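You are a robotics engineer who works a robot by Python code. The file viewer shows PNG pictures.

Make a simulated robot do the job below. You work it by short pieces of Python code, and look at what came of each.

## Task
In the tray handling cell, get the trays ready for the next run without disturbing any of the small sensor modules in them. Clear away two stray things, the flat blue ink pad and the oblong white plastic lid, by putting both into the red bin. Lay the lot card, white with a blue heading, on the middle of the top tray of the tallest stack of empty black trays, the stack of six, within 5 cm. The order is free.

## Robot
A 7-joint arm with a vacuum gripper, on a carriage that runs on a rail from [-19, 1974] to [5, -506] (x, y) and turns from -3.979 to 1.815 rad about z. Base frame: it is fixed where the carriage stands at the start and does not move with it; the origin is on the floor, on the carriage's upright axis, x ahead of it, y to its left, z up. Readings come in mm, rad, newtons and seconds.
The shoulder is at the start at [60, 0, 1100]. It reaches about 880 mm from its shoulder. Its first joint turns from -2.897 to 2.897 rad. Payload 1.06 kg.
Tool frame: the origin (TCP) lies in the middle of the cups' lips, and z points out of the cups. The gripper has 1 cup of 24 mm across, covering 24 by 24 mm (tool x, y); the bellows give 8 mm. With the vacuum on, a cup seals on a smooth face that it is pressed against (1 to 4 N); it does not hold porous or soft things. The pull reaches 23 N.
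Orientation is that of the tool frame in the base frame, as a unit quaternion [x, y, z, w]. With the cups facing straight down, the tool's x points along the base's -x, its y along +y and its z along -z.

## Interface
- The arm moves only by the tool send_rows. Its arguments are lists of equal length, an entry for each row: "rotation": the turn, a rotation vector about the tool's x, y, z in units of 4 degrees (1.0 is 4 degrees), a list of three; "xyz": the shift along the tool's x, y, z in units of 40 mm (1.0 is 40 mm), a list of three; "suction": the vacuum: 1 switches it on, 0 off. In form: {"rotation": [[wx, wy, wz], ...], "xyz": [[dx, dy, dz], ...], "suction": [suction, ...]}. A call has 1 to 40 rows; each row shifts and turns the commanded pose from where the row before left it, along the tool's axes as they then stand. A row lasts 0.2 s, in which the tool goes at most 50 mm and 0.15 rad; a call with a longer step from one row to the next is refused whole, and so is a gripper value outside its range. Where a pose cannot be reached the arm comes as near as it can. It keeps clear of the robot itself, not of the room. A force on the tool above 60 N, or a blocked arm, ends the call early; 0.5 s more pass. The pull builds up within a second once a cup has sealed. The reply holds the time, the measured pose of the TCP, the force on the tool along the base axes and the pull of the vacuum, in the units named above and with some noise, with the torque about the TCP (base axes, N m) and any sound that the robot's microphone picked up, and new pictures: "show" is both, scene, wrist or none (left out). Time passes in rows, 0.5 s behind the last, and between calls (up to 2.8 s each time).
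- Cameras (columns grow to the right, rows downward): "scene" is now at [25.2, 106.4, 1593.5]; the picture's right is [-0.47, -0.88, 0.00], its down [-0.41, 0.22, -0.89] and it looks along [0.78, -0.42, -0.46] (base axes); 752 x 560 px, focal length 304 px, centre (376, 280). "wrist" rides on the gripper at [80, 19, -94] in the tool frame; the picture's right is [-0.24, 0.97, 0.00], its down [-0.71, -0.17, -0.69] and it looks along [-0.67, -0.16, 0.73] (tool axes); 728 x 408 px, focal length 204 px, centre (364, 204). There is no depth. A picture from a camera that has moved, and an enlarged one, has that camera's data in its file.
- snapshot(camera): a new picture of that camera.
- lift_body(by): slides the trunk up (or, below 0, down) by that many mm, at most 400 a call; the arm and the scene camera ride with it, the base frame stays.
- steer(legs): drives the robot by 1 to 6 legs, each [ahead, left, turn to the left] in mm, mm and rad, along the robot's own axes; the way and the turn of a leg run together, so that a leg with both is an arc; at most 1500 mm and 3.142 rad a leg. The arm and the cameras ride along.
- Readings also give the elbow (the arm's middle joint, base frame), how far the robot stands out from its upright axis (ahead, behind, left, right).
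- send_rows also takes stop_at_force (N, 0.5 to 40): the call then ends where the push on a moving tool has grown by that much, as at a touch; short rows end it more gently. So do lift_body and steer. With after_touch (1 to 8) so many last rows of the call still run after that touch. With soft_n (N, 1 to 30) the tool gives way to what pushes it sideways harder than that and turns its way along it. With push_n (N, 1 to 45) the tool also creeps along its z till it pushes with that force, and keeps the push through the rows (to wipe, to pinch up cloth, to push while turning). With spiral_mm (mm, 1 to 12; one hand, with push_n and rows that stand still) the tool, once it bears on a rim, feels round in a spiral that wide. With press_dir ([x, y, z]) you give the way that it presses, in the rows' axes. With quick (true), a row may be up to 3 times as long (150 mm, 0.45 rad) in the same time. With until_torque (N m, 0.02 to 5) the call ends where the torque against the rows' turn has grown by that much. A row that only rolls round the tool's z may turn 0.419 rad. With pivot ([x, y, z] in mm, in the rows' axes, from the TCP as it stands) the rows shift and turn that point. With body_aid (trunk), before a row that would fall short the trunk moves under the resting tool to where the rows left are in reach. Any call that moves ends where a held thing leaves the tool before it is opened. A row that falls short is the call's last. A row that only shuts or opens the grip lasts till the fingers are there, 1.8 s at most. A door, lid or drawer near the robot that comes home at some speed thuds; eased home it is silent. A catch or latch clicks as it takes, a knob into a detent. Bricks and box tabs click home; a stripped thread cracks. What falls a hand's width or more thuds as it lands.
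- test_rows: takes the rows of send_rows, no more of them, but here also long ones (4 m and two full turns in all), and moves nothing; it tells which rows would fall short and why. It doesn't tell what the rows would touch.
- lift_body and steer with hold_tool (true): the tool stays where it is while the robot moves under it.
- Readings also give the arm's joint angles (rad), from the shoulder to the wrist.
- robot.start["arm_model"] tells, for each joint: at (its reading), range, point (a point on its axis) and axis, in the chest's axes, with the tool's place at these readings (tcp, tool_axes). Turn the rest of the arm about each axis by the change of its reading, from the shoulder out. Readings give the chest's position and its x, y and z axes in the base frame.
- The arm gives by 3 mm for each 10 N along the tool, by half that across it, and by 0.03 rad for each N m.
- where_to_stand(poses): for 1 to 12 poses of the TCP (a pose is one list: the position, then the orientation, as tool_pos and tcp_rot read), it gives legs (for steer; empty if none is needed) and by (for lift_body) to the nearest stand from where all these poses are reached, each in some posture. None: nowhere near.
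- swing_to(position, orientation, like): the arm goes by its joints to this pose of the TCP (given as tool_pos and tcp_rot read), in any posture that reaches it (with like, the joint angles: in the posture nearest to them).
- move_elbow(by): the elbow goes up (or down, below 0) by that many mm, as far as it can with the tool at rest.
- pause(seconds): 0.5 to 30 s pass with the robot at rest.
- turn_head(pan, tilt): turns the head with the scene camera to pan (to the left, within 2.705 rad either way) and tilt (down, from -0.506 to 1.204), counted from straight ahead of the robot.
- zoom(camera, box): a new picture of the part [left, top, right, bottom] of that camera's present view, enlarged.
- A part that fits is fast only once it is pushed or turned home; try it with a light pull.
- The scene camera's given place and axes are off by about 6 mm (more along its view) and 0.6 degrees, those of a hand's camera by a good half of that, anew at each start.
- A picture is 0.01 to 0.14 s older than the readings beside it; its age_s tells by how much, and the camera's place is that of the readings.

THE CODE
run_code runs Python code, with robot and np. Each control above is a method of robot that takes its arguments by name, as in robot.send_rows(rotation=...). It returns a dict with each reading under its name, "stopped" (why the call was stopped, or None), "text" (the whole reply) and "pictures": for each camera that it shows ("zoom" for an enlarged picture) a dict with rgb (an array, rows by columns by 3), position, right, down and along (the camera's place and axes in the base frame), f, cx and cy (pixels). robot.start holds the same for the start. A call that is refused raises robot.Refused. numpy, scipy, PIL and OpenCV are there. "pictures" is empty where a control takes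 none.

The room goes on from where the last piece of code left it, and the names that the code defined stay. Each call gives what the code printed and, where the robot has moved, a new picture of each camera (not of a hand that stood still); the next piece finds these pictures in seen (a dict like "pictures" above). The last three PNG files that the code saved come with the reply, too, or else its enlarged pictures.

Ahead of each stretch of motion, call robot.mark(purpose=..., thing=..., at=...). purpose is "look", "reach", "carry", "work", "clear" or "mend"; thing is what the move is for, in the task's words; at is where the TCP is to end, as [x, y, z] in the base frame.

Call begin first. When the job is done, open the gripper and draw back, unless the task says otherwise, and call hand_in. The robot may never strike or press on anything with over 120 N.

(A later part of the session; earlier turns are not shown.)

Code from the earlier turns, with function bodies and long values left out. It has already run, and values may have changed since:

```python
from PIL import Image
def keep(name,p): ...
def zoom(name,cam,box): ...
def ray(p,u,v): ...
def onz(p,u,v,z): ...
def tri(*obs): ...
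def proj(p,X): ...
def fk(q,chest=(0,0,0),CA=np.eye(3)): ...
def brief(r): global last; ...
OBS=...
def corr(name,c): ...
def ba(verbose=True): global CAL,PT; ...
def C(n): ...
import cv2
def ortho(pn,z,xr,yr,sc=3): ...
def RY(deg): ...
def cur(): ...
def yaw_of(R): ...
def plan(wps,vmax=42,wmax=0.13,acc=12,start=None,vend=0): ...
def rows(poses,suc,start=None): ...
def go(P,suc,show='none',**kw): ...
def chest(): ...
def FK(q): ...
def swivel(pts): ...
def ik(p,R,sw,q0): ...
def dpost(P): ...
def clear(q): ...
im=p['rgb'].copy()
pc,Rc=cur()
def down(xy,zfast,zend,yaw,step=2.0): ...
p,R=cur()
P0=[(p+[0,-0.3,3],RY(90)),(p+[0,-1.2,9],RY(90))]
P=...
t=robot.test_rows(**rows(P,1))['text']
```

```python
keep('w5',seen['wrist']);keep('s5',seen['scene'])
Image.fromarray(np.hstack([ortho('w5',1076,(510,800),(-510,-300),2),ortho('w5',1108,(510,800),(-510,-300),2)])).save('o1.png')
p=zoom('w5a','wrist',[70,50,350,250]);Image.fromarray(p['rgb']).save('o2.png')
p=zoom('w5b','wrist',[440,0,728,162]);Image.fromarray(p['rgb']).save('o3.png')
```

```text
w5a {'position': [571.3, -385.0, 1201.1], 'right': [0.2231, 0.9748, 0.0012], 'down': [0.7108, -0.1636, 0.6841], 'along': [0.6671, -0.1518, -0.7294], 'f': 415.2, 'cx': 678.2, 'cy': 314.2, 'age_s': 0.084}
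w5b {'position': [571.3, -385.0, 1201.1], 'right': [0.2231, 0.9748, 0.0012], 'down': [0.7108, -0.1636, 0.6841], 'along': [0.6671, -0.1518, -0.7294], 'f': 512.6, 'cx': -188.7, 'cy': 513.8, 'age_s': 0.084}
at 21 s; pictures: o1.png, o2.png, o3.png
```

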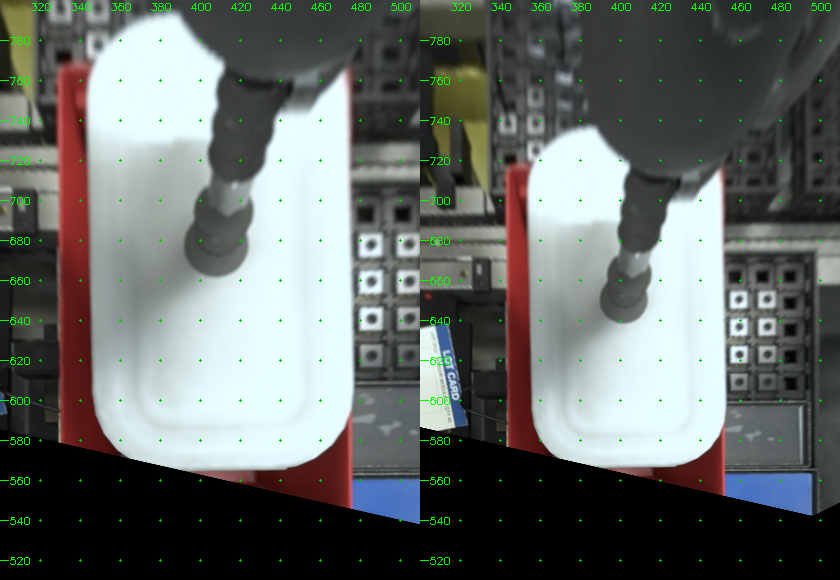

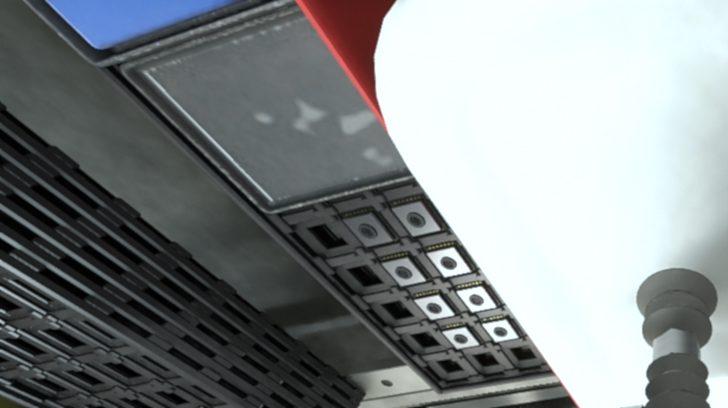

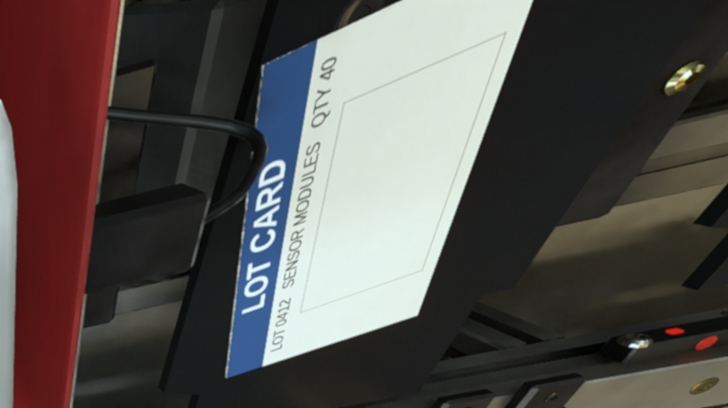

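```python
robot.mark(purpose='carry',thing='oblong white plastic lid',at=[650,-404,971])
r=go(plan([(650,-404,995,0.5)],vmax=28,acc=10),1)
if r['stopped'] is None and abs(r['force'][2])<3:
    r=go(down((650,-404),979,960,0.5),1,stop_at_force=2.5)
```

```text
{'stopped': None, 'time_s': 23.1, 'tool_pos': [651.4, -404.8, 996.9], 'tcp_rot': [-0.007, 1.0, 0.001, 0.0], 'force': [0.6, 0.8, -0.5], 'torque': [-0.04, -0.04, 0.02], 'pull': 22.7, 'joint angles': [-0.278, 0.915, -0.194, 1.25, 0.185, 0.997, 0.04], 'elbow': [339.5, -428.4, 1354.1], "joints allow a turn about the tool's z of": [3.316, -3.491], 'trunk travel left (down, up)': [-587.0, 3.0], 'robot x, y, heading': [4.0, -499.4, -0.006], 'chest position': [5.0, -498.4, 1179.9], 'head pan, tilt': [-0.152, 0.801]}
{'stopped': "stopped in row 7: the force on the tool changed by as much as was asked; the commanded pose now lies on the row's line, as far along as the tool got", 'time_s': 25.0, 'tool_pos': [649.7, -404.3, 977.3], 'tcp_rot': [-0.001, 1.0, 0.001, 0.0], 'force': [0.1, -0.5, 0.5], 'torque': [0.02, 0.02, 0.0], 'pull': 23.5, 'joint angles': [-0.286, 0.942, -0.206, 1.262, 0.204, 0.958, 0.038], 'elbow': [343.7, -423.8, 1345.5], "joints allow a turn about the tool's z of": [3.316, -3.665], 'trunk travel left (down, up)': [-587.0, 3.0], 'robot x, y, heading': [4.0, -499.4, -0.006], 'chest position': [5.0, -498.4, 1180.0], 'head pan, tilt': [-0.152, 0.801], 'stopped in row 7': "the force on the tool changed by as much as was asked; the commanded pose now lies on the row's line, as far along as the tool got"}
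at 25 s; pictures: scene, wrist
```

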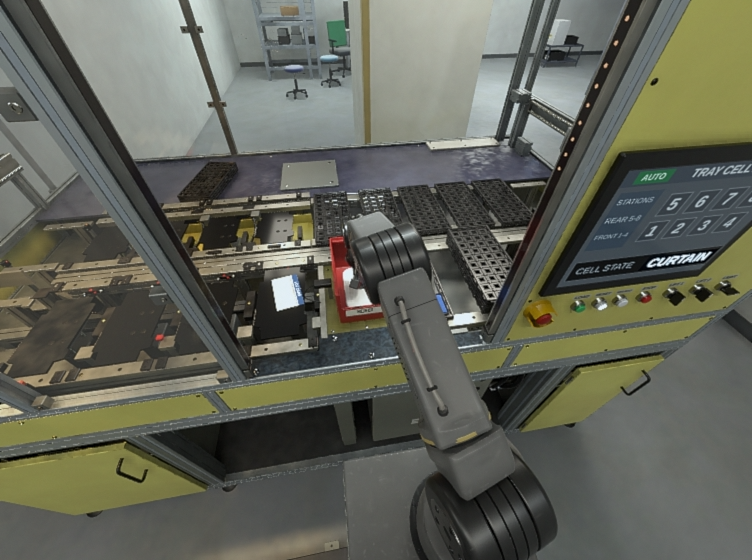

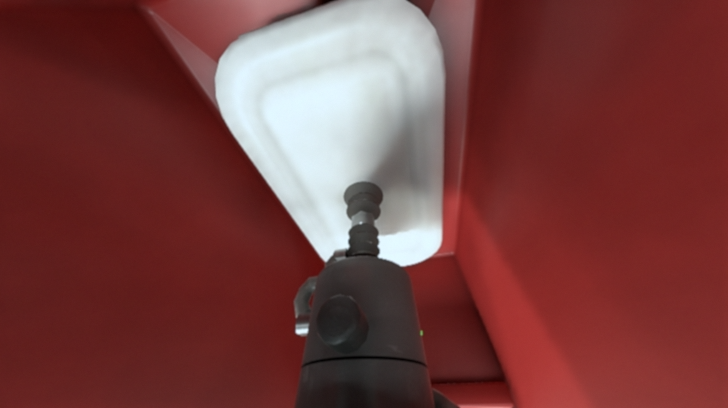

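```python
keep('w6',seen['wrist'])
print(tri((C('s1d'),231,224),(C('w6'),455,254)))
for z in (955,960,965): print(z,onz(C('w6'),455,254,z).round(),onz(C('w6'),143,6,z).round(),onz(C('w6'),473,20,z).round(),onz(C('s1d'),231,224,z).round(),onz(C('s1d'),452,200,z).round())
p=zoom('s6a','scene',[310,235,430,325])
```

```text
(array([ 755.5, -337.2,  962.4]), [1.2, 1.2])
955 [ 767. -333.  955.] [ 546. -470.  955.] [ 582. -338.  955.] [ 765. -338.  955.] [ 765. -471.  955.]
960 [ 758. -335.  960.] [ 547. -466.  960.] [ 581. -340.  960.] [ 759. -338.  960.] [ 760. -470.  960.]
965 [ 750. -338.  965.] [ 548. -463.  965.] [ 581. -342.  965.] [ 754. -338.  965.] [ 755. -469.  965.]
s6a {'position': [28.9, -359.7, 1644.3], 'right': [-0.1544, -0.988, 0.0], 'down': [-0.7091, 0.1108, -0.6964], 'along': [0.688, -0.1075, -0.7177], 'f': 1891.5, 'cx': 413.3, 'cy': 280.0, 'age_s': 0.078}
at 25 s; pictures: 051_zoom.png
```

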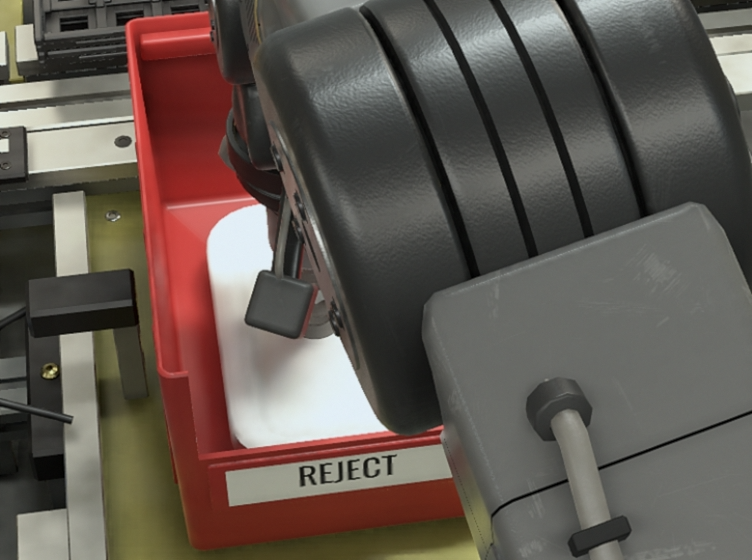

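```python
p,R=cur()
robot.mark(purpose='clear',thing='oblong white plastic lid',at=[650,-404,990])
r=go([(p,R),(p,R),(p+[0,0,3],R),(p+[0,0,12],R)],0)
if r['pull']<2:
    P=plan([(648,-405,1075,0.5),(636,-435,1112,0.5),(606,-515,1112,0),(588,-560,1070,0),(584,-568,1026,0)])
    t=robot.test_rows(**rows(P,0))['text'];print(t)
    if t.startswith('every'):
        robot.mark(purpose='reach',thing='flat blue ink pad',at=[584,-568,1001])
        r=go(P,0)
```

```text
{'stopped': None, 'time_s': 26.7, 'tool_pos': [648.9, -405.0, 988.1], 'tcp_rot': [-0.001, 1.0, 0.001, 0.0], 'force': [-0.2, 0.2, -0.3], 'torque': [-0.01, -0.02, 0.02], 'pull': 0.0, 'joint angles': [-0.286, 0.922, -0.208, 1.264, 0.201, 0.976, 0.038], 'elbow': [339.4, -426.6, 1349.5], "joints allow a turn about the tool's z of": [3.316, -3.665], 'trunk travel left (down, up)': [-587.0, 3.0], 'robot x, y, heading': [4.0, -499.4, -0.006], 'chest position': [5.1, -498.4, 1180.0], 'head pan, tilt': [-0.152, 0.801]}
every row is in reach
{'stopped': None, 'time_s': 29.4, 'tool_pos': [584.0, -568.1, 1027.7], 'tcp_rot': [-0.002, 1.0, -0.003, 0.001], 'force': [0.2, -0.3, 0.9], 'torque': [0.02, 0.0, -0.01], 'pull': 0.1, 'joint angles': [-0.045, 0.67, -0.234, 1.604, 0.18, 0.885, -0.262], 'elbow': [298.5, -494.7, 1415.6], "joints allow a turn about the tool's z of": [3.84, -3.491], 'trunk travel left (down, up)': [-587.0, 3.0], 'robot x, y, heading': [4.0, -499.4, -0.006], 'chest position': [4.9, -498.4, 1180.0], 'head pan, tilt': [-0.152, 0.801]}
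at 29 s; pictures: scene, wrist
```

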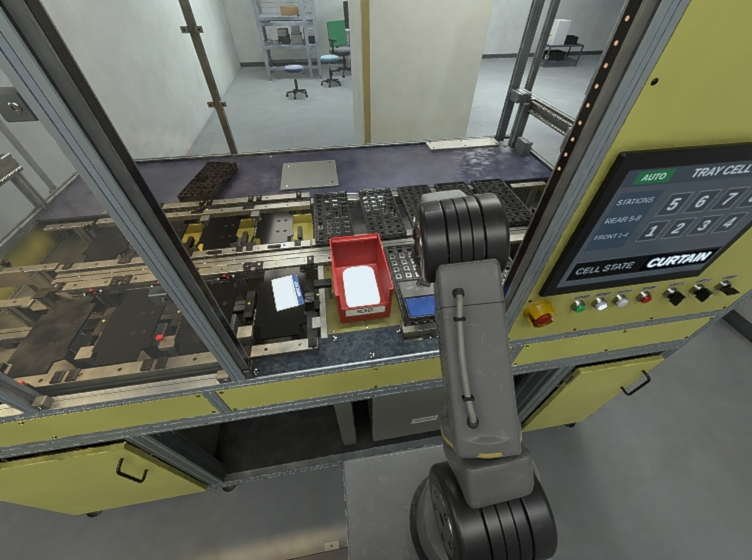

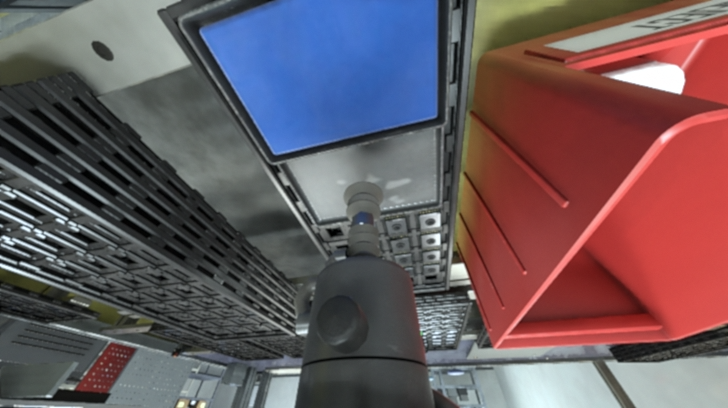

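```python
keep('w7',seen['wrist']);keep('s7',seen['scene'])
OBS['pad_nr'].append(('w7',199,28));OBS['pad_fr'].append(('w7',274,155));OBS['pad_fl'].append(('w7',438,117));OBS['hole'].append(('w7',102.5,50.5));OBS['mod1'].append(('w7',430,221))
OBS['card_fl'].append(('w5b',418,316));OBS['card_fr'].append(('w5b',225,379));OBS['card_nr'].append(('w5b',261,65));OBS['gscrew'].append(('w5b',686,78))
ba()
print('cover floor mark',tri((C('s1g'),400,183),(C('w3a'),584,156),(C('w5a'),264,118)))
print('inner near edge',onz(C('w3a'),592,290,1000).round(1),onz(C('w3a'),725,40,1000).round(1))
Image.fromarray(np.hstack([ortho('w7',1010,(470,660),(-650,-490),3),ortho('w3',1000,(470,660),(-650,-490),3)])).save('o1.png')
```

```text
cal [-6.042  -1.4868 -1.7972 -0.001   0.0007 -0.0001  0.7624  0.0326  0.4489
  0.0004  0.0063  0.001 ] rms 12.718920388193037
pad_nr [ 493.5 -617.7 1009. ] [0.3, 0.5, 0.2, 0.6, 0.9]
pad_nl [ 491.9 -518.2 1010.2] [0.5, 0.8, 0.5]
pad_fl [ 553.4 -518.  1010.4] [0.4, 0.2, 0.3, 0.1, 0.6]
pad_fr [ 554.3 -616.7 1010. ] [0.4, 0.3, 0.3, 0.2]
plid_fr [ 630.7 -620.6 1004.2] [0.4, 0.4, 0.6, 0.1]
plid_fl [ 629.6 -512.4 1005.8] [0.7, 1.0, 0.4]
mod3 [ 654.3 -581.5 1000.9] [0.5, 0.3, 0.4, 0.3]
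mod1 [ 653.3 -520.2 1000.4] [1.0, 0.2, 1.1, 1.9]
bin_nr [ 541.3 -477.5 1074.4] [0.6, 0.5, 0.7]
bin_fr [ 775.7 -478.9 1071.3] [0.1, 0.1]
bin_fl [ 767.2 -329.  1077.4] [0.9, 0.7, 0.4]
bin_nl [ 538.9 -331.5 1075.9] [0.1, 0.1]
bin_low_nl [ 542.5 -335.7  953.6] [0.8, 0.3, 1.3, 0.7]
bin_low_nr [ 544.7 -475.2  949.3] [0.8, 0.8]
label_tl [ 537.7 -352.5 1011.3] [0.6, 0.5, 0.2, 0.5]
label_tr [ 538.4 -457.2 1011.3] [0.2, 0.2, 0.3]
label_br [ 537.6 -457.2  987.9] [0.0, 0.2, 0.3]
card_fl [ 722.2 -137.6  974.2] [0.4, 0.5, 0.1, 0.2]
card_fr [ 737.1 -212.2  973.6] [0.2, 0.3, 0.1]
card_nr [ 613.2 -236.5  972.5] [0.8, 0.3, 0.6]
card_nl [ 598.3 -161.9  973.5] [0.1, 0.1]
hole [ 486.6 -696.   979.5] [0.4, 0.7, 0.5, 0.7]
st_fl [ 808.5 -720.2 1038.9] [0.0, 0.0]
st_fr [ 807.  -853.2 1040.9] [0.3, 0.3]
st_nl [ 490.5 -720.  1043.6] [1.3, 1.3]
st_low_nl [ 489.5 -719.8  985.2] [0.7, 0.9, 0.5]
pscrew [ 409.3 -761.4 1126.5] [0.1, 0.2, 0.1]
dscrew [ 520.7 -405.1  951.3] [0.6, 0.1, 0.4, 0.8]
gscrew [ 611.8 -247.5 1010.7] [22.7, 25.3, 41.8, 58.5]
sensor_nl [ 635.2 -273.6 1020.3] [0.8, 0.8]
cover floor mark (array([ 592.3, -584.5,  999.2]), [1.4, 1.1, 1.8])
inner near edge [ 559.8 -511.9 1000. ] [ 563.8 -611.3 1000. ]
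at 29 s; pictures: o1.png
```

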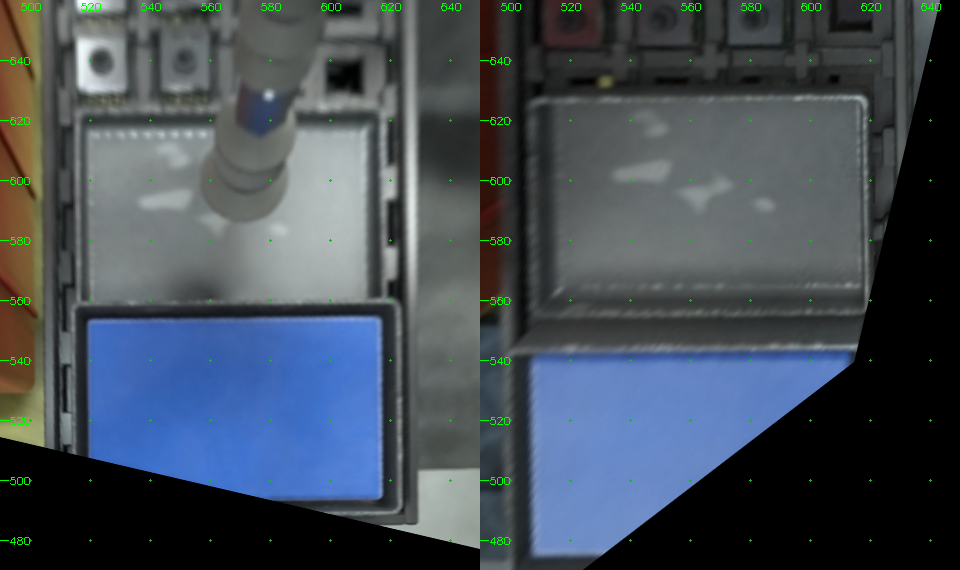

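```python
OBS['gscrew'].pop();ba(False)
robot.mark(purpose='reach',thing='flat blue ink pad',at=[582,-568,999])
r=go(down((582,-568),1007,990,0),1,stop_at_force=2.5)
```

```text
cal [-6.0381 -0.8933 -2.3034 -0.0006  0.0009 -0.0003  0.821   0.1361 -0.2964
  0.0011  0.0057  0.0011] rms 0.434084135846225
{'stopped': "stopped in row 11: the force on the tool changed by as much as was asked; the commanded pose now lies on the row's line, as far along as the tool got", 'time_s': 32.0, 'tool_pos': [583.2, -568.0, 999.8], 'tcp_rot': [0.001, 1.0, 0.001, -0.002], 'force': [-0.7, -0.1, -0.3], 'torque': [0.0, 0.0, 0.01], 'pull': 22.7, 'joint angles': [-0.03, 0.719, -0.218, 1.613, 0.197, 0.834, -0.272], 'elbow': [308.5, -501.0, 1401.9], "joints allow a turn about the tool's z of": [3.84, -3.491], 'trunk travel left (down, up)': [-587.0, 3.0], 'robot x, y, heading': [4.0, -499.4, -0.006], 'chest position': [4.9, -498.4, 1179.9], 'head pan, tilt': [-0.152, 0.801], 'stopped in row 11': "the force on the tool changed by as much as was asked; the commanded pose now lies on the row's line, as far along as the tool got"}
at 32 s; pictures: scene, wrist
```

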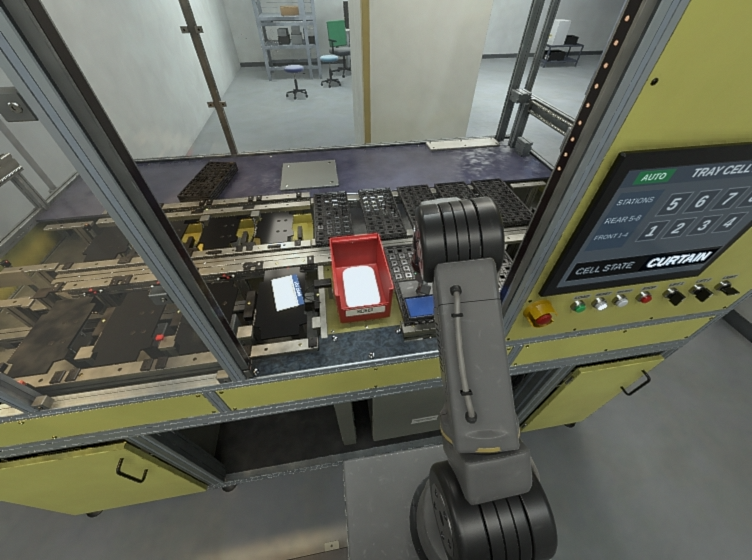

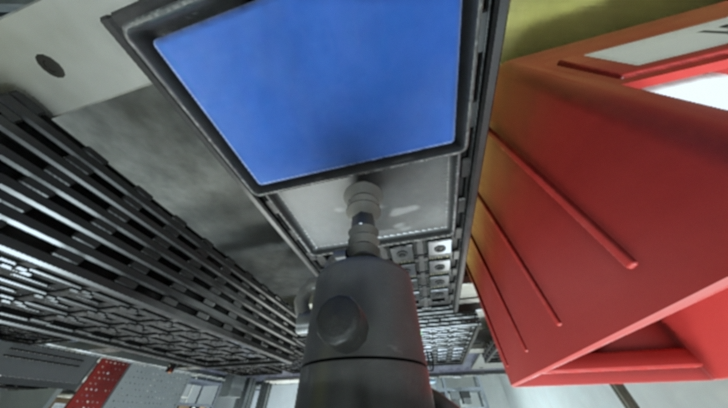

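```python
keep('w8',seen['wrist'])
p,R=cur()
robot.mark(purpose='carry',thing='flat blue ink pad',at=[675,-404,982])
r=go([(p+[0,0,z],RY(0)) for z in (2,6,13,24,38,52,62)],1)
```

```text
{'stopped': None, 'time_s': 33.8, 'tool_pos': [581.9, -568.1, 1062.5], 'tcp_rot': [0.001, 1.0, 0.002, -0.001], 'force': [0.7, -0.3, -0.7], 'torque': [-0.03, -0.04, -0.02], 'pull': 23.0, 'joint angles': [-0.042, 0.613, -0.236, 1.587, 0.168, 0.963, -0.25], 'elbow': [282.7, -496.1, 1430.8], "joints allow a turn about the tool's z of": [3.84, -3.491], 'trunk travel left (down, up)': [-587.0, 3.0], 'robot x, y, heading': [4.0, -499.4, -0.006], 'chest position': [4.9, -498.4, 1180.0], 'head pan, tilt': [-0.152, 0.801]}
at 34 s; pictures: scene, wrist
```

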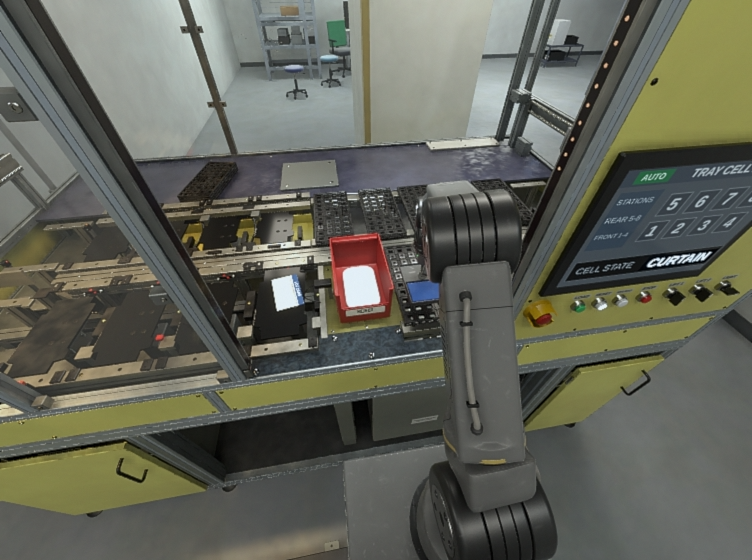

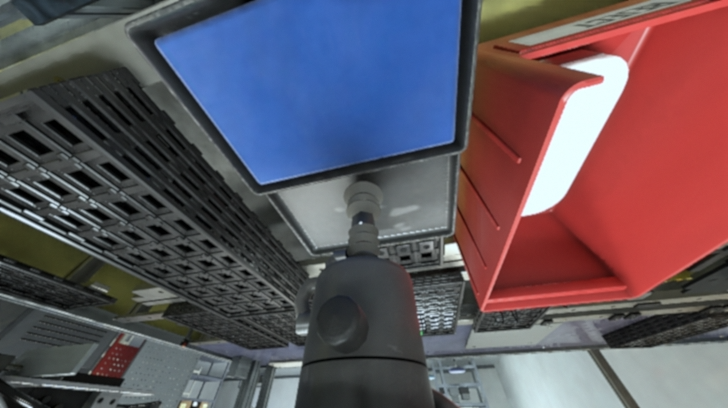

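```python
P=plan([(584,-560,1098,0),(610,-500,1116,0),(660,-425,1114,0),(675,-404,1092,0)],vmax=30,acc=8)
t=robot.test_rows(**rows(P,1))['text'];print(t)
if t.startswith('every'):
    robot.mark(purpose='carry',thing='flat blue ink pad',at=[675,-404,982])
    r=go(P,1,show='wrist')
    keep('w9',r['pictures']['wrist'])
    Image.fromarray(np.hstack([ortho('w9',1076,(540,800),(-510,-300),2),ortho('w9',r['tool_pos'][2]+10,(540,800),(-510,-300),2)])).save('o1.png')
```

```text
every row is in reach
{'stopped': None, 'time_s': 36.6, 'tool_pos': [674.8, -403.8, 1091.2], 'tcp_rot': [0.0, 1.0, -0.004, 0.001], 'force': [-0.5, -0.2, -1.3], 'torque': [0.0, -0.06, 0.0], 'pull': 22.6, 'joint angles': [-0.257, 0.867, -0.187, 1.045, 0.141, 1.237, 0.087], 'elbow': [331.7, -435.1, 1366.6], "joints allow a turn about the tool's z of": [3.142, -3.316], 'trunk travel left (down, up)': [-587.0, 3.0], 'robot x, y, heading': [4.0, -499.4, -0.006], 'chest position': [5.1, -498.4, 1180.0], 'head pan, tilt': [-0.152, 0.801]}
at 37 s; pictures: scene, wrist, o1.png
```

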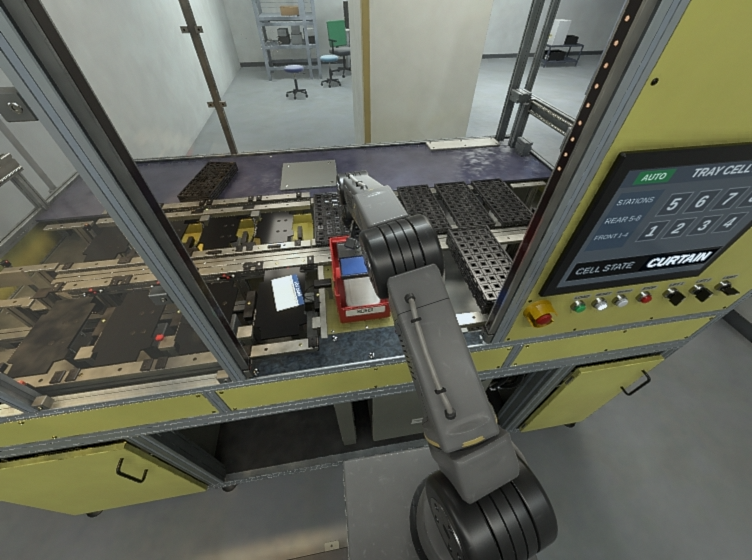

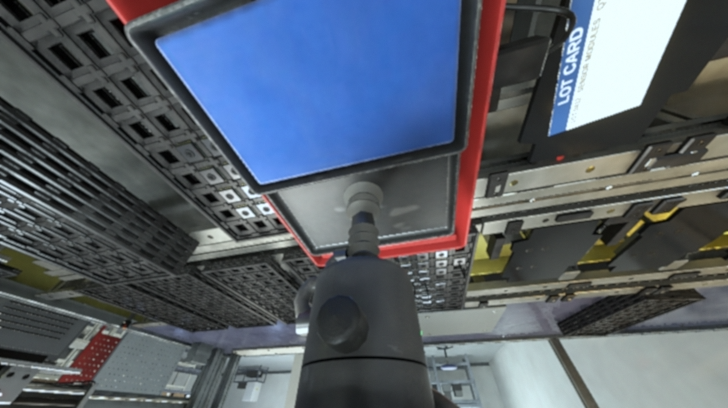

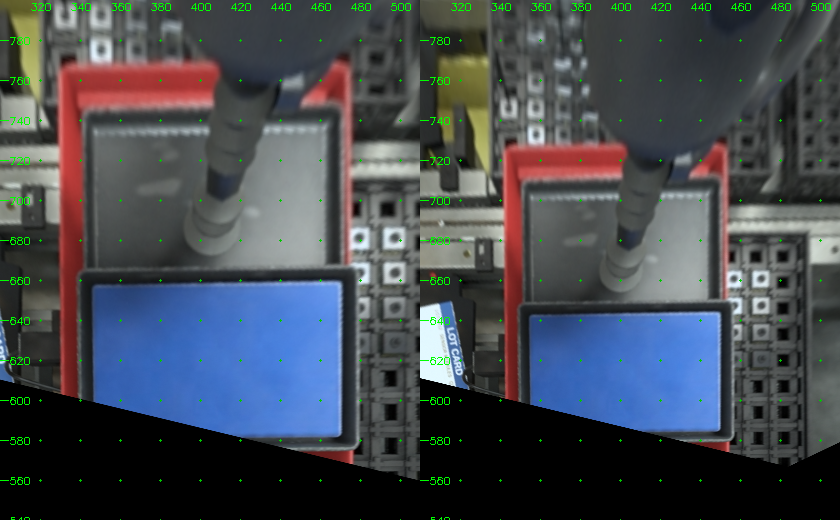

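```python
robot.mark(purpose='carry',thing='flat blue ink pad',at=[675,-404,982])
r=go(plan([(675,-404,1000,0)],vmax=26,acc=10),1)
if r['stopped'] is None and abs(r['force'][2])<3:
    r=go(down((675,-404),988,972,0),1,stop_at_force=2.5)
```

```text
{'stopped': None, 'time_s': 38.2, 'tool_pos': [675.7, -404.6, 997.4], 'tcp_rot': [0.0, 1.0, 0.0, 0.003], 'force': [0.4, 0.4, -0.5], 'torque': [0.0, -0.05, 0.0], 'pull': 22.7, 'joint angles': [-0.244, 0.986, -0.164, 1.1, 0.155, 1.061, 0.077], 'elbow': [353.4, -435.8, 1332.1], "joints allow a turn about the tool's z of": [3.316, -3.491], 'trunk travel left (down, up)': [-587.0, 3.0], 'robot x, y, heading': [4.0, -499.4, -0.006], 'chest position': [5.2, -498.3, 1180.0], 'head pan, tilt': [-0.152, 0.801]}
{'stopped': "stopped in row 7: the force on the tool changed by as much as was asked; the commanded pose now lies on the row's line, as far along as the tool got", 'time_s': 40.1, 'tool_pos': [674.5, -402.5, 985.9], 'tcp_rot': [0.001, 1.0, 0.001, -0.002], 'force': [0.3, 0.5, -0.6], 'torque': [-0.03, -0.02, 0.01], 'pull': 22.8, 'joint angles': [-0.244, 1.009, -0.161, 1.098, 0.159, 1.051, 0.079], 'elbow': [357.7, -433.9, 1326.7], "joints allow a turn about the tool's z of": [3.316, -3.491], 'trunk travel left (down, up)': [-587.0, 3.0], 'robot x, y, heading': [4.0, -499.4, -0.006], 'chest position': [5.0, -498.4, 1180.0], 'head pan, tilt': [-0.152, 0.801], 'stopped in row 7': "the force on the tool changed by as much as was asked; the commanded pose now lies on the row's line, as far along as the tool got"}
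at 40 s; pictures: scene, wrist
```

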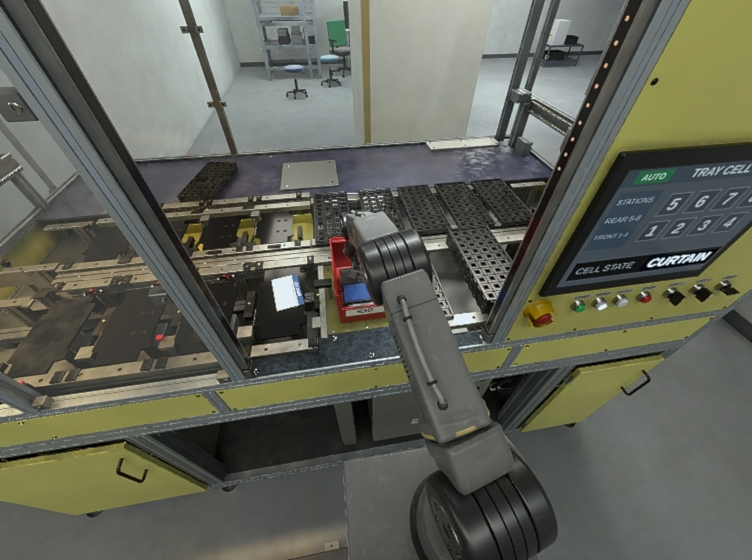

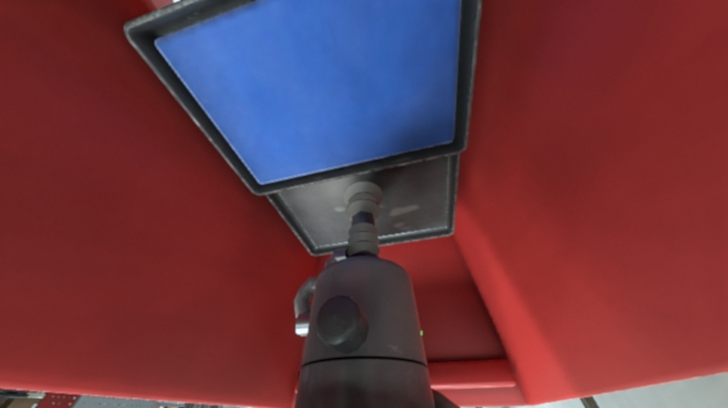

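```python
cc=np.mean([PT[k] for k in ('card_fl','card_fr','card_nr','card_nl')],0)
ax=(PT['card_fl']+PT['card_fr']-PT['card_nl']-PT['card_nr']);ax[2]=0;ax/=np.linalg.norm(ax);ay=np.cross([0,0,1],ax)
cy=np.degrees(np.arctan2(ax[1],ax[0]));print(cc,cy)
sc=np.array([(PT['st_fl'][0]+PT['st_nl'][0])/2,(PT['st_fl'][1]+PT['st_fr'][1])/2,1041]);print(sc)
print(clear(last['joint angles']))
for a,b in ((0,0),(-15,0),(-25,0),(-15,10),(-25,12),(-25,18),(-35,18)):
    g=cc+a*ax+b*ay
    q,e=ik(g,RY(cy),10,np.array([-.6,1.2,-.2,.7,.2,1.2,.3]))
    print((a,b),'pick',g.round(),q.round(2),round(e,2),clear(q)['fore'])
    for sw in (45,65,85):
        q,e=ik(sc+[a,b,0],RY(0),sw,np.array([.2,1.3,-1.2,.9,1.2,1.4,.3]))
        c=clear(q);print('     place',sw,q.round(2),round(e,2),c['fore'],c['elb'],c['cam'],c['elbow'])
```

```text
[ 667.15142959 -187.11076932  973.64138154] 11.061894590307258
[ 649.06965834 -786.9968919  1041.        ]
{'tcp': [674.0, -403.0, 985.0], 'elbow': [358.0, -433.0, 1326.0], 'sw': 8, 'fore': (280.0, 308.0), 'elb': 275.0, 'cam': 355.0, 'tilt': 0}
(0, 0) pick [ 667. -187.  974.] [-0.52  1.35 -0.18  0.46  0.18  1.34  0.24] 0.0 (376.0, 162.0)
     place 45 [ 0.15  1.2  -0.86  0.8   0.8   1.38 -0.74] 0.0 (77.0, 445.0) 134.0 126.0 [375.0, -574.0, 1278.0]
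     place 65 [ 0.07  1.32 -1.2   0.8   1.13  1.49 -0.81] 0.0 (92.0, 423.0) 148.0 126.0 [386.0, -558.0, 1250.0]
     place 85 [ 0.04  1.45 -1.53  0.8   1.46  1.62 -0.85] 0.0 (100.0, 414.0) 154.0 126.0 [392.0, -551.0, 1217.0]
(-15, 0) pick [ 652. -190.  974.] [-0.55  1.23 -0.19  0.69  0.19  1.22  0.23] 0.0 (383.0, 156.0)
     place 45 [ 0.11  1.16 -0.88  0.92  0.81  1.34 -0.79] 0.0 (78.0, 434.0) 147.0 111.0 [373.0, -561.0, 1292.0]
     place 65 [ 0.02  1.29 -1.22  0.92  1.14  1.47 -0.88] 0.0 (94.0, 409.0) 164.0 111.0 [386.0, -541.0, 1258.0]
     place 85 [-0.01  1.45 -1.54  0.92  1.45  1.62 -0.92] 0.0 (101.0, 399.0) 171.0 111.0 [394.0, -533.0, 1219.0]
(-25, 0) pick [ 643. -192.  974.] [-0.57  1.18 -0.19  0.8   0.19  1.17  0.22] 0.0 (386.0, 153.0)
     place 45 [ 0.08  1.13 -0.89  1.    0.81  1.32 -0.82] 0.0 (76.0, 428.0) 154.0 101.0 [371.0, -553.0, 1300.0]
     place 65 [-0.01  1.28 -1.23  1.    1.14  1.46 -0.92] 0.0 (93.0, 401.0) 173.0 101.0 [386.0, -532.0, 1263.0]
     place 85 [-0.04  1.45 -1.54  1.    1.45  1.61 -0.96] 0.0 (101.0, 390.0) 181.0 101.0 [395.0, -524.0, 1220.0]
(-15, 10) pick [ 651. -180.  974.] [-0.56  1.25 -0.18  0.66  0.18  1.24  0.25] 0.0 (387.0, 149.0)
     place 45 [ 0.08  1.14 -0.88  0.96  0.81  1.33 -0.79] 0.0 (84.0, 425.0) 156.0 111.0 [373.0, -552.0, 1296.0]
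     place 65 [-0.01  1.29 -1.22  0.96  1.14  1.46 -0.88] 0.0 (101.0, 398.0) 174.0 111.0 [387.0, -531.0, 1261.0]
     place 85 [-0.04  1.45 -1.54  0.96  1.45  1.61 -0.92] 0.0 (108.0, 388.0) 182.0 111.0 [395.0, -523.0, 1219.0]
(-25, 12) pick [ 640. -180.  974.] [-0.58  1.2  -0.19  0.76  0.19  1.19  0.24] 0.0 (391.0, 144.0)
     place 45 [ 0.05  1.12 -0.9   1.04  0.82  1.31 -0.82] 0.0 (84.0, 417.0) 165.0 101.0 [371.0, -543.0, 1304.0]
     place 65 [-0.05  1.27 -1.23  1.04  1.14  1.45 -0.92] 0.0 (101.0, 389.0) 185.0 101.0 [386.0, -520.0, 1266.0]
     place 85 [-0.08  1.45 -1.54  1.04  1.45  1.61 -0.96] 0.0 (108.0, 378.0) 193.0 101.0 [396.0, -511.0, 1220.0]
(-25, 18) pick [ 639. -174.  974.] [-0.59  1.21 -0.19  0.74  0.19  1.2   0.25] 0.0 (393.0, 140.0)
     place 45 [ 0.03  1.11 -0.9   1.06  0.82  1.3  -0.82] 0.0 (88.0, 412.0) 170.0 101.0 [371.0, -537.0, 1306.0]
     place 65 [-0.06  1.27 -1.24  1.06  1.14  1.45 -0.92] 0.0 (104.0, 383.0) 191.0 101.0 [386.0, -514.0, 1267.0]
     place 85 [-0.1   1.44 -1.54  1.06  1.45  1.61 -0.96] 0.0 (112.0, 371.0) 199.0 101.0 [396.0, -505.0, 1221.0]
(-35, 18) pick [ 629. -176.  974.] [-0.6   1.16 -0.19  0.84  0.19  1.15  0.25] 0.0 (396.0, 137.0)
     place 45 [ 0.01  1.09 -0.92  1.12  0.82  1.28 -0.85] 0.0 (86.0, 406.0) 177.0 91.0 [369.0, -531.0, 1313.0]
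     place 65 [-0.09  1.26 -1.25  1.12  1.14  1.43 -0.95] 0.0 (102.0, 376.0) 199.0 91.0 [386.0, -506.0, 1271.0]
     place 85 [-0.12  1.44 -1.55  1.12  1.45  1.61 -1.  ] 0.0 (109.0, 364.0) 208.0 91.0 [396.0, -497.0, 1222.0]
at 40 s; pictures: none, as the robot has not moved
```

```python
p,R=cur()
g=cc-15*ax+8*ay
robot.mark(purpose='clear',thing='flat blue ink pad',at=[675,-403,998])
r=go([(p,R),(p,R),(p+[0,0,3],R),(p+[0,0,12],R)],0)
if r['pull']<2:
    P=plan([(673,-402,1075,1),(667,-372,1110,3),(657,-280,1108,8),(652,-200,1055,cy),(g[0],g[1],998,cy)])
    t=robot.test_rows(**rows(P,0))['text'];print(t)
    if t.startswith('every'):
        robot.mark(purpose='reach',thing='lot card',at=g.round().tolist())
        r=go(P,0)
        print(clear(r['joint angles']))
```

```text
{'stopped': None, 'time_s': 41.8, 'tool_pos': [673.7, -402.4, 997.0], 'tcp_rot': [0.001, 1.0, 0.001, -0.002], 'force': [0.5, 0.3, -0.3], 'torque': [0.02, 0.0, 0.0], 'pull': 0.1, 'joint angles': [-0.244, 0.984, -0.162, 1.108, 0.155, 1.065, 0.077], 'elbow': [352.9, -433.7, 1332.6], "joints allow a turn about the tool's z of": [3.316, -3.491], 'trunk travel left (down, up)': [-587.0, 3.0], 'robot x, y, heading': [4.0, -499.4, -0.006], 'chest position': [4.9, -498.4, 1180.0], 'head pan, tilt': [-0.152, 0.801]}
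every row is in reach
{'stopped': None, 'time_s': 44.7, 'tool_pos': [647.5, -181.6, 999.0], 'tcp_rot': [-0.096, 0.995, 0.0, -0.004], 'force': [-0.2, 0.7, -0.5], 'torque': [0.01, -0.02, -0.03], 'pull': 0.1, 'joint angles': [-0.531, 1.203, -0.094, 0.672, 0.094, 1.278, 0.274], 'elbow': [345.1, -337.3, 1265.6], "joints allow a turn about the tool's z of": [2.793, -3.491], 'trunk travel left (down, up)': [-587.0, 3.0], 'robot x, y, heading': [4.0, -499.4, -0.006], 'chest position': [4.9, -498.4, 1180.0], 'head pan, tilt': [-0.152, 0.801]}
{'tcp': [648.0, -182.0, 999.0], 'elbow': [345.0, -339.0, 1265.0], 'sw': 5, 'fore': (376.0, 155.0), 'elb': 370.0, 'cam': 540.0, 'tilt': 1}
at 45 s; pictures: scene, wrist
```

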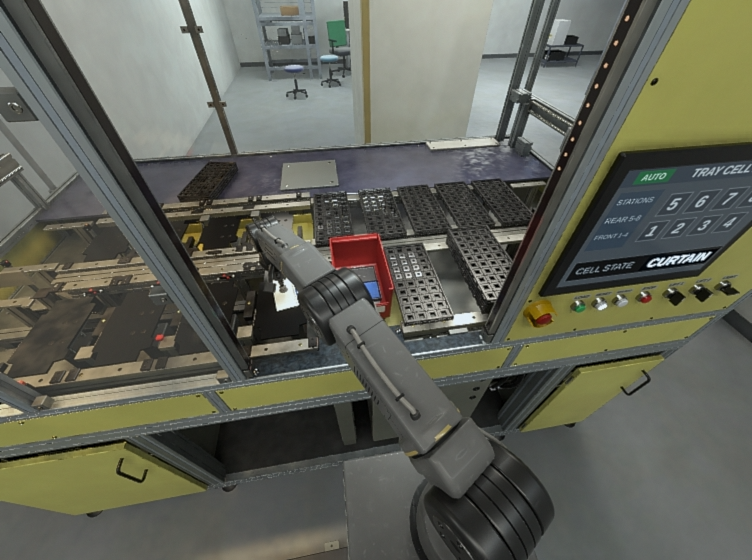

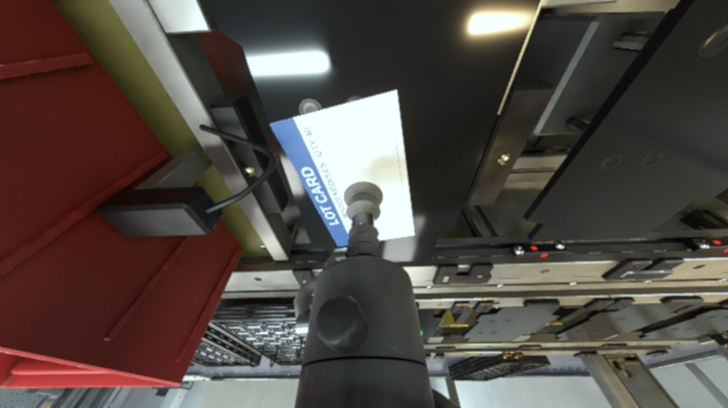

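```python
keep('w10',seen['wrist']);keep('s10',seen['scene'])
for n,u,v in (('nr',269,124),('nl',397,89),('fl',414,235),('fr',338,247)): print(n,onz(C('w10'),u,v,973.6).round(1),PT['card_'+n].round(1))
print('cable apex',tri((C('s1b'),481,298),(C('w10'),273,162),(C('w5b'),261,148)))
print('cable end',tri((C('s1b'),609,356),(C('w10'),200,127)))
p=zoom('s10a','scene',[350,232,480,329])
```

```text
nr [ 612.5 -236.   973.6] [ 612.6 -236.4  972.8]
nl [ 597.  -161.   973.6] [ 597.9 -162.   973.5]
fl [ 721.7 -136.5  973.6] [ 721.6 -137.7  974.5]
fr [ 737.6 -210.9  973.6] [ 736.5 -212.3  973.9]
cable apex (array([ 633.6, -237.6,  985.3]), [1.7, 2.1, 0.9])
cable end (array([ 615.4, -284.7,  965.5]), [0.1, 0.1])
s10a {'position': [28.9, -359.7, 1644.3], 'right': [-0.1544, -0.988, 0.0], 'down': [-0.7091, 0.1108, -0.6964], 'along': [0.688, -0.1075, -0.7177], 'f': 1755.0, 'cx': 150.8, 'cy': 277.1, 'age_s': 0.063}
at 45 s; pictures: 070_zoom.png
```

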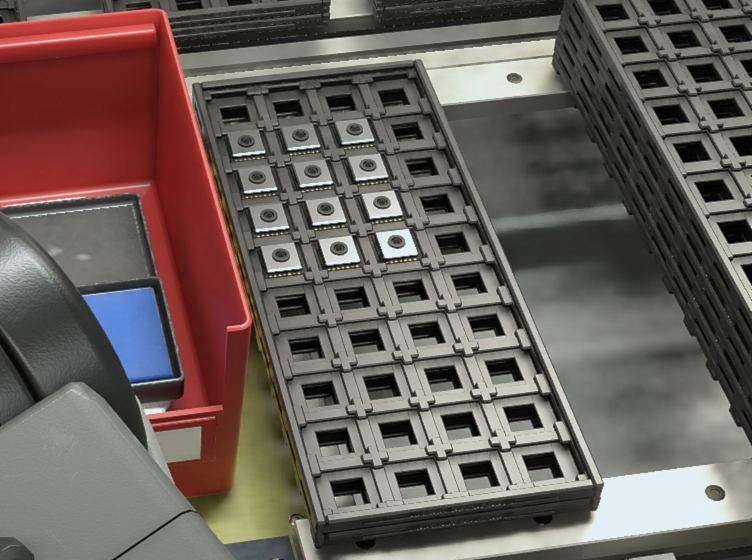

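```python
for u,v in ((193,84),(419,60),(604,483),(314,514)): print(onz(C('s10a'),u,v,1001).round(1))
for z in (1040,1045): print([onz(C('s1c'),u,v,z).round(1) for u,v in ((165,51),(386,29),(392,466))])
robot.mark(purpose='reach',thing='lot card',at=g.round().tolist())
r=go(down((g[0]-1,g[1]),981,964,cy),1,stop_at_force=2.5)
```

```text
[ 795.5 -498.8 1001. ]
[ 796.7 -632.5 1001. ]
[ 484.5 -636.6 1001. ]
[ 487.9 -500.9 1001. ]
[array([ 807. , -719.9, 1040. ]), array([ 807.7, -854.4, 1040. ]), array([ 490.8, -721.7, 1040. ])]
[array([ 800.6, -716.9, 1045. ]), array([ 801.3, -850.2, 1045. ]), array([ 487. , -718.7, 1045. ])]
{'stopped': "stopped in row 9: the force on the tool changed by as much as was asked; the commanded pose now lies on the row's line, as far along as the tool got", 'time_s': 47.0, 'tool_pos': [654.8, -182.7, 974.2], 'tcp_rot': [-0.1, 0.995, -0.001, 0.002], 'force': [0.8, -0.4, 0.1], 'torque': [0.07, 0.03, -0.01], 'pull': 15.1, 'joint angles': [-0.525, 1.264, -0.094, 0.625, 0.091, 1.255, 0.265], 'elbow': [350.1, -336.1, 1244.6], "joints allow a turn about the tool's z of": [2.793, -3.491], 'trunk travel left (down, up)': [-587.0, 3.0], 'robot x, y, heading': [4.0, -499.4, -0.006], 'chest position': [5.0, -498.4, 1179.9], 'head pan, tilt': [-0.152, 0.801], 'stopped in row 9': "the force on the tool changed by as much as was asked; the commanded pose now lies on the row's line, as far along as the tool got"}
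at 47 s; pictures: scene, wrist
```

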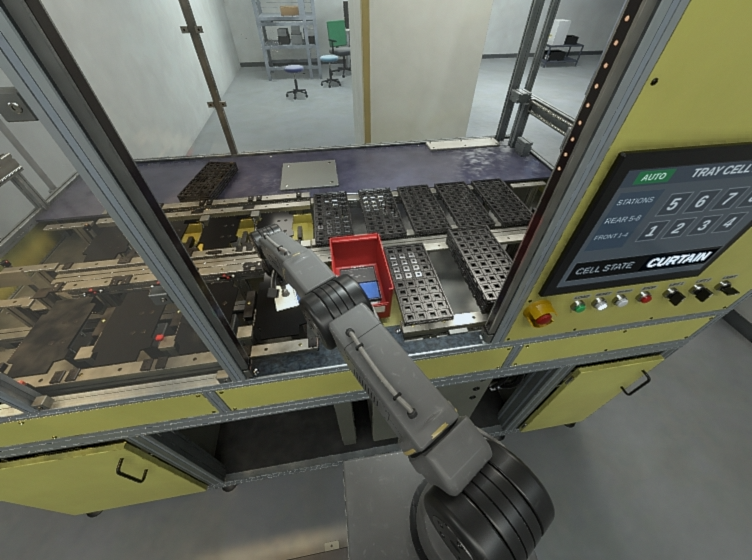

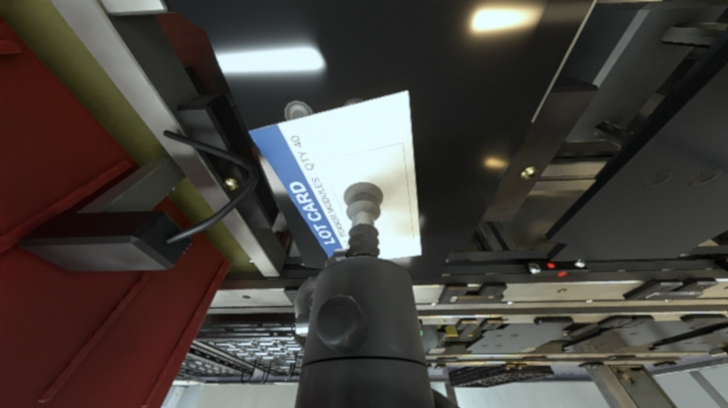

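```python
keep('w11',seen['wrist'])
sc=np.array([645,-785.5,1044.])
p,R=cur();off=R.inv().apply(cc-p);print(off,yaw_of(R))
pl=sc-RY(0.4).apply(off);print(pl)
qa,e=ik(np.array([630,-225,1130.]),RY(cy),5,np.array(last['joint angles']));print(qa.round(2),e)
for tp,sw in (([632,-740,1115.],70),([632,-765,1110.],72)):
    qb,e=ik(np.array(tp),RY(0.4),sw,np.array([0,1.3,-1.2,.9,1.2,1.4,-.9]));print(qb.round(2),e)
    for a in np.linspace(0,1,9): print('  ',clear(qa+(qb-qa)*a))
```

```text
[-11.22446368  -6.77902405   0.61725321] 11.478006605382657
[ 633.72848372 -778.79950205 1044.61725321]
[-0.5   0.89 -0.11  0.89  0.09  1.37  0.22] 4.744463924751958e-07
[-0.12  1.21 -1.37  1.01  1.17  1.6  -0.87] 1.4246844805624263e-07
   {'tcp': [630.0, -225.0, 1130.0], 'elbow': [313.0, -368.0, 1361.0], 'sw': 5, 'fore': (353.0, 178.0), 'elb': 349.0, 'cam': 494.0, 'tilt': 0}
   {'tcp': [649.0, -296.0, 1106.0], 'elbow': [327.0, -382.0, 1350.0], 'sw': 12, 'fore': (339.0, 227.0), 'elb': 331.0, 'cam': 436.0, 'tilt': 4}
   {'tcp': [661.0, -366.0, 1089.0], 'elbow': [340.0, -398.0, 1340.0], 'sw': 20, 'fore': (323.0, 266.0), 'elb': 313.0, 'cam': 379.0, 'tilt': 6}
   {'tcp': [667.0, -436.0, 1078.0], 'elbow': [351.0, -414.0, 1330.0], 'sw': 28, 'fore': (295.0, 289.0), 'elb': 295.0, 'cam': 322.0, 'tilt': 8}
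   {'tcp': [668.0, -504.0, 1074.0], 'elbow': [360.0, -431.0, 1321.0], 'sw': 36, 'fore': (260.0, 302.0), 'elb': 277.0, 'cam': 266.0, 'tilt': 8}
   {'tcp': [664.0, -569.0, 1076.0], 'elbow': [367.0, -448.0, 1312.0], 'sw': 45, 'fore': (223.0, 316.0), 'elb': 258.0, 'cam': 214.0, 'tilt': 8}
   {'tcp': [656.0, -631.0, 1083.0], 'elbow': [373.0, -466.0, 1304.0], 'sw': 53, 'fore': (186.0, 331.0), 'elb': 241.0, 'cam': 168.0, 'tilt': 6}
   {'tcp': [645.0, -688.0, 1096.0], 'elbow': [377.0, -482.0, 1296.0], 'sw': 61, 'fore': (151.0, 347.0), 'elb': 223.0, 'cam': 132.0, 'tilt': 3}
   {'tcp': [632.0, -740.0, 1115.0], 'elbow': [380.0, -499.0, 1288.0], 'sw': 70, 'fore': (120.0, 364.0), 'elb': 207.0, 'cam': 109.0, 'tilt': 0}
[-0.04  1.25 -1.38  0.94  1.2   1.62 -0.88] 9.12919292543172e-08
   {'tcp': [630.0, -225.0, 1130.0], 'elbow': [313.0, -368.0, 1361.0], 'sw': 5, 'fore': (353.0, 178.0), 'elb': 349.0, 'cam': 494.0, 'tilt': 0}
   {'tcp': [652.0, -300.0, 1107.0], 'elbow': [329.0, -384.0, 1349.0], 'sw': 13, 'fore': (337.0, 231.0), 'elb': 329.0, 'cam': 433.0, 'tilt': 4}
   {'tcp': [666.0, -375.0, 1090.0], 'elbow': [343.0, -402.0, 1337.0], 'sw': 20, 'fore': (317.0, 273.0), 'elb': 308.0, 'cam': 373.0, 'tilt': 6}
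   {'tcp': [673.0, -448.0, 1079.0], 'elbow': [354.0, -422.0, 1326.0], 'sw': 29, 'fore': (286.0, 296.0), 'elb': 287.0, 'cam': 314.0, 'tilt': 8}
   {'tcp': [674.0, -520.0, 1075.0], 'elbow': [364.0, -442.0, 1316.0], 'sw': 37, 'fore': (248.0, 311.0), 'elb': 266.0, 'cam': 257.0, 'tilt': 8}
   {'tcp': [669.0, -588.0, 1076.0], 'elbow': [371.0, -462.0, 1306.0], 'sw': 45, 'fore': (209.0, 329.0), 'elb': 244.0, 'cam': 205.0, 'tilt': 7}
   {'tcp': [660.0, -652.0, 1082.0], 'elbow': [377.0, -482.0, 1297.0], 'sw': 54, 'fore': (171.0, 347.0), 'elb': 224.0, 'cam': 161.0, 'tilt': 6}
   {'tcp': [647.0, -711.0, 1094.0], 'elbow': [381.0, -502.0, 1287.0], 'sw': 63, 'fore': (136.0, 367.0), 'elb': 203.0, 'cam': 129.0, 'tilt': 3}
   {'tcp': [632.0, -765.0, 1110.0], 'elbow': [383.0, -522.0, 1279.0], 'sw': 72, 'fore': (105.0, 387.0), 'elb': 184.0, 'cam': 109.0, 'tilt': 0}
at 47 s; pictures: none, as the robot has not moved
```

```python
p,R=cur()
P0=[(p+[-0.5,1.0,3],R),(p+[-1.5,4,9],R)]
P=P0+plan([(648,-177,1030,cy),(640,-200,1105,10),(634,-280,1148,8),(630,-400,1160,5)],start=P0[-1],vmax=36,acc=10)
t=robot.test_rows(**rows(P,1))['text'];print(t)
if t.startswith('every'):
    robot.mark(purpose='carry',thing='lot card',at=pl.round().tolist())
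    r=go(P,1)
    qa=np.array(r['joint angles'])
    tp=[632,-755,1135.]
    qb,e=ik(np.array(tp),RY(0.4),72,np.array([0,1.3,-1.2,.9,1.2,1.4,-.9]));print(qb.round(2),e)
    for a in np.linspace(0,1,9): print('  ',clear(qa+(qb-qa)*a))
```

```text
every row is in reach
{'stopped': None, 'time_s': 50.5, 'tool_pos': [628.7, -400.6, 1160.3], 'tcp_rot': [-0.042, 0.999, 0.002, -0.001], 'force': [0.2, -0.1, -0.1], 'torque': [0.0, 0.03, -0.01], 'pull': 15.0, 'joint angles': [-0.257, 0.649, -0.138, 1.216, 0.091, 1.283, 0.033], 'elbow': [286.9, -446.1, 1419.0], "joints allow a turn about the tool's z of": [3.316, -3.316], 'trunk travel left (down, up)': [-587.0, 3.0], 'robot x, y, heading': [4.0, -499.4, -0.006], 'chest position': [5.1, -498.3, 1180.0], 'head pan, tilt': [-0.152, 0.801]}
[-0.06  1.21 -1.4   0.92  1.19  1.66 -0.86] 1.1048968758683151e-07
   {'tcp': [629.0, -401.0, 1160.0], 'elbow': [289.0, -446.0, 1422.0], 'sw': 5, 'fore': (273.0, 310.0), 'elb': 283.0, 'cam': 332.0, 'tilt': 0}
   {'tcp': [637.0, -460.0, 1140.0], 'elbow': [306.0, -453.0, 1406.0], 'sw': 11, 'fore': (250.0, 339.0), 'elb': 269.0, 'cam': 285.0, 'tilt': 4}
   {'tcp': [641.0, -516.0, 1125.0], 'elbow': [322.0, -462.0, 1389.0], 'sw': 19, 'fore': (221.0, 348.0), 'elb': 256.0, 'cam': 242.0, 'tilt': 6}
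   {'tcp': [642.0, -569.0, 1117.0], 'elbow': [336.0, -471.0, 1373.0], 'sw': 26, 'fore': (193.0, 351.0), 'elb': 243.0, 'cam': 201.0, 'tilt': 7}
   {'tcp': [640.0, -618.0, 1113.0], 'elbow': [348.0, -480.0, 1356.0], 'sw': 35, 'fore': (167.0, 356.0), 'elb': 231.0, 'cam': 167.0, 'tilt': 7}
   {'tcp': [638.0, -661.0, 1114.0], 'elbow': [358.0, -490.0, 1340.0], 'sw': 44, 'fore': (146.0, 361.0), 'elb': 219.0, 'cam': 139.0, 'tilt': 6}
   {'tcp': [635.0, -699.0, 1119.0], 'elbow': [366.0, -499.0, 1323.0], 'sw': 53, 'fore': (129.0, 368.0), 'elb': 208.0, 'cam': 121.0, 'tilt': 4}
   {'tcp': [633.0, -731.0, 1127.0], 'elbow': [373.0, -509.0, 1307.0], 'sw': 62, 'fore': (117.0, 374.0), 'elb': 198.0, 'cam': 113.0, 'tilt': 2}
   {'tcp': [632.0, -755.0, 1135.0], 'elbow': [379.0, -517.0, 1290.0], 'sw': 72, 'fore': (109.0, 382.0), 'elb': 188.0, 'cam': 109.0, 'tilt': 0}
at 50 s; pictures: scene, wrist
```

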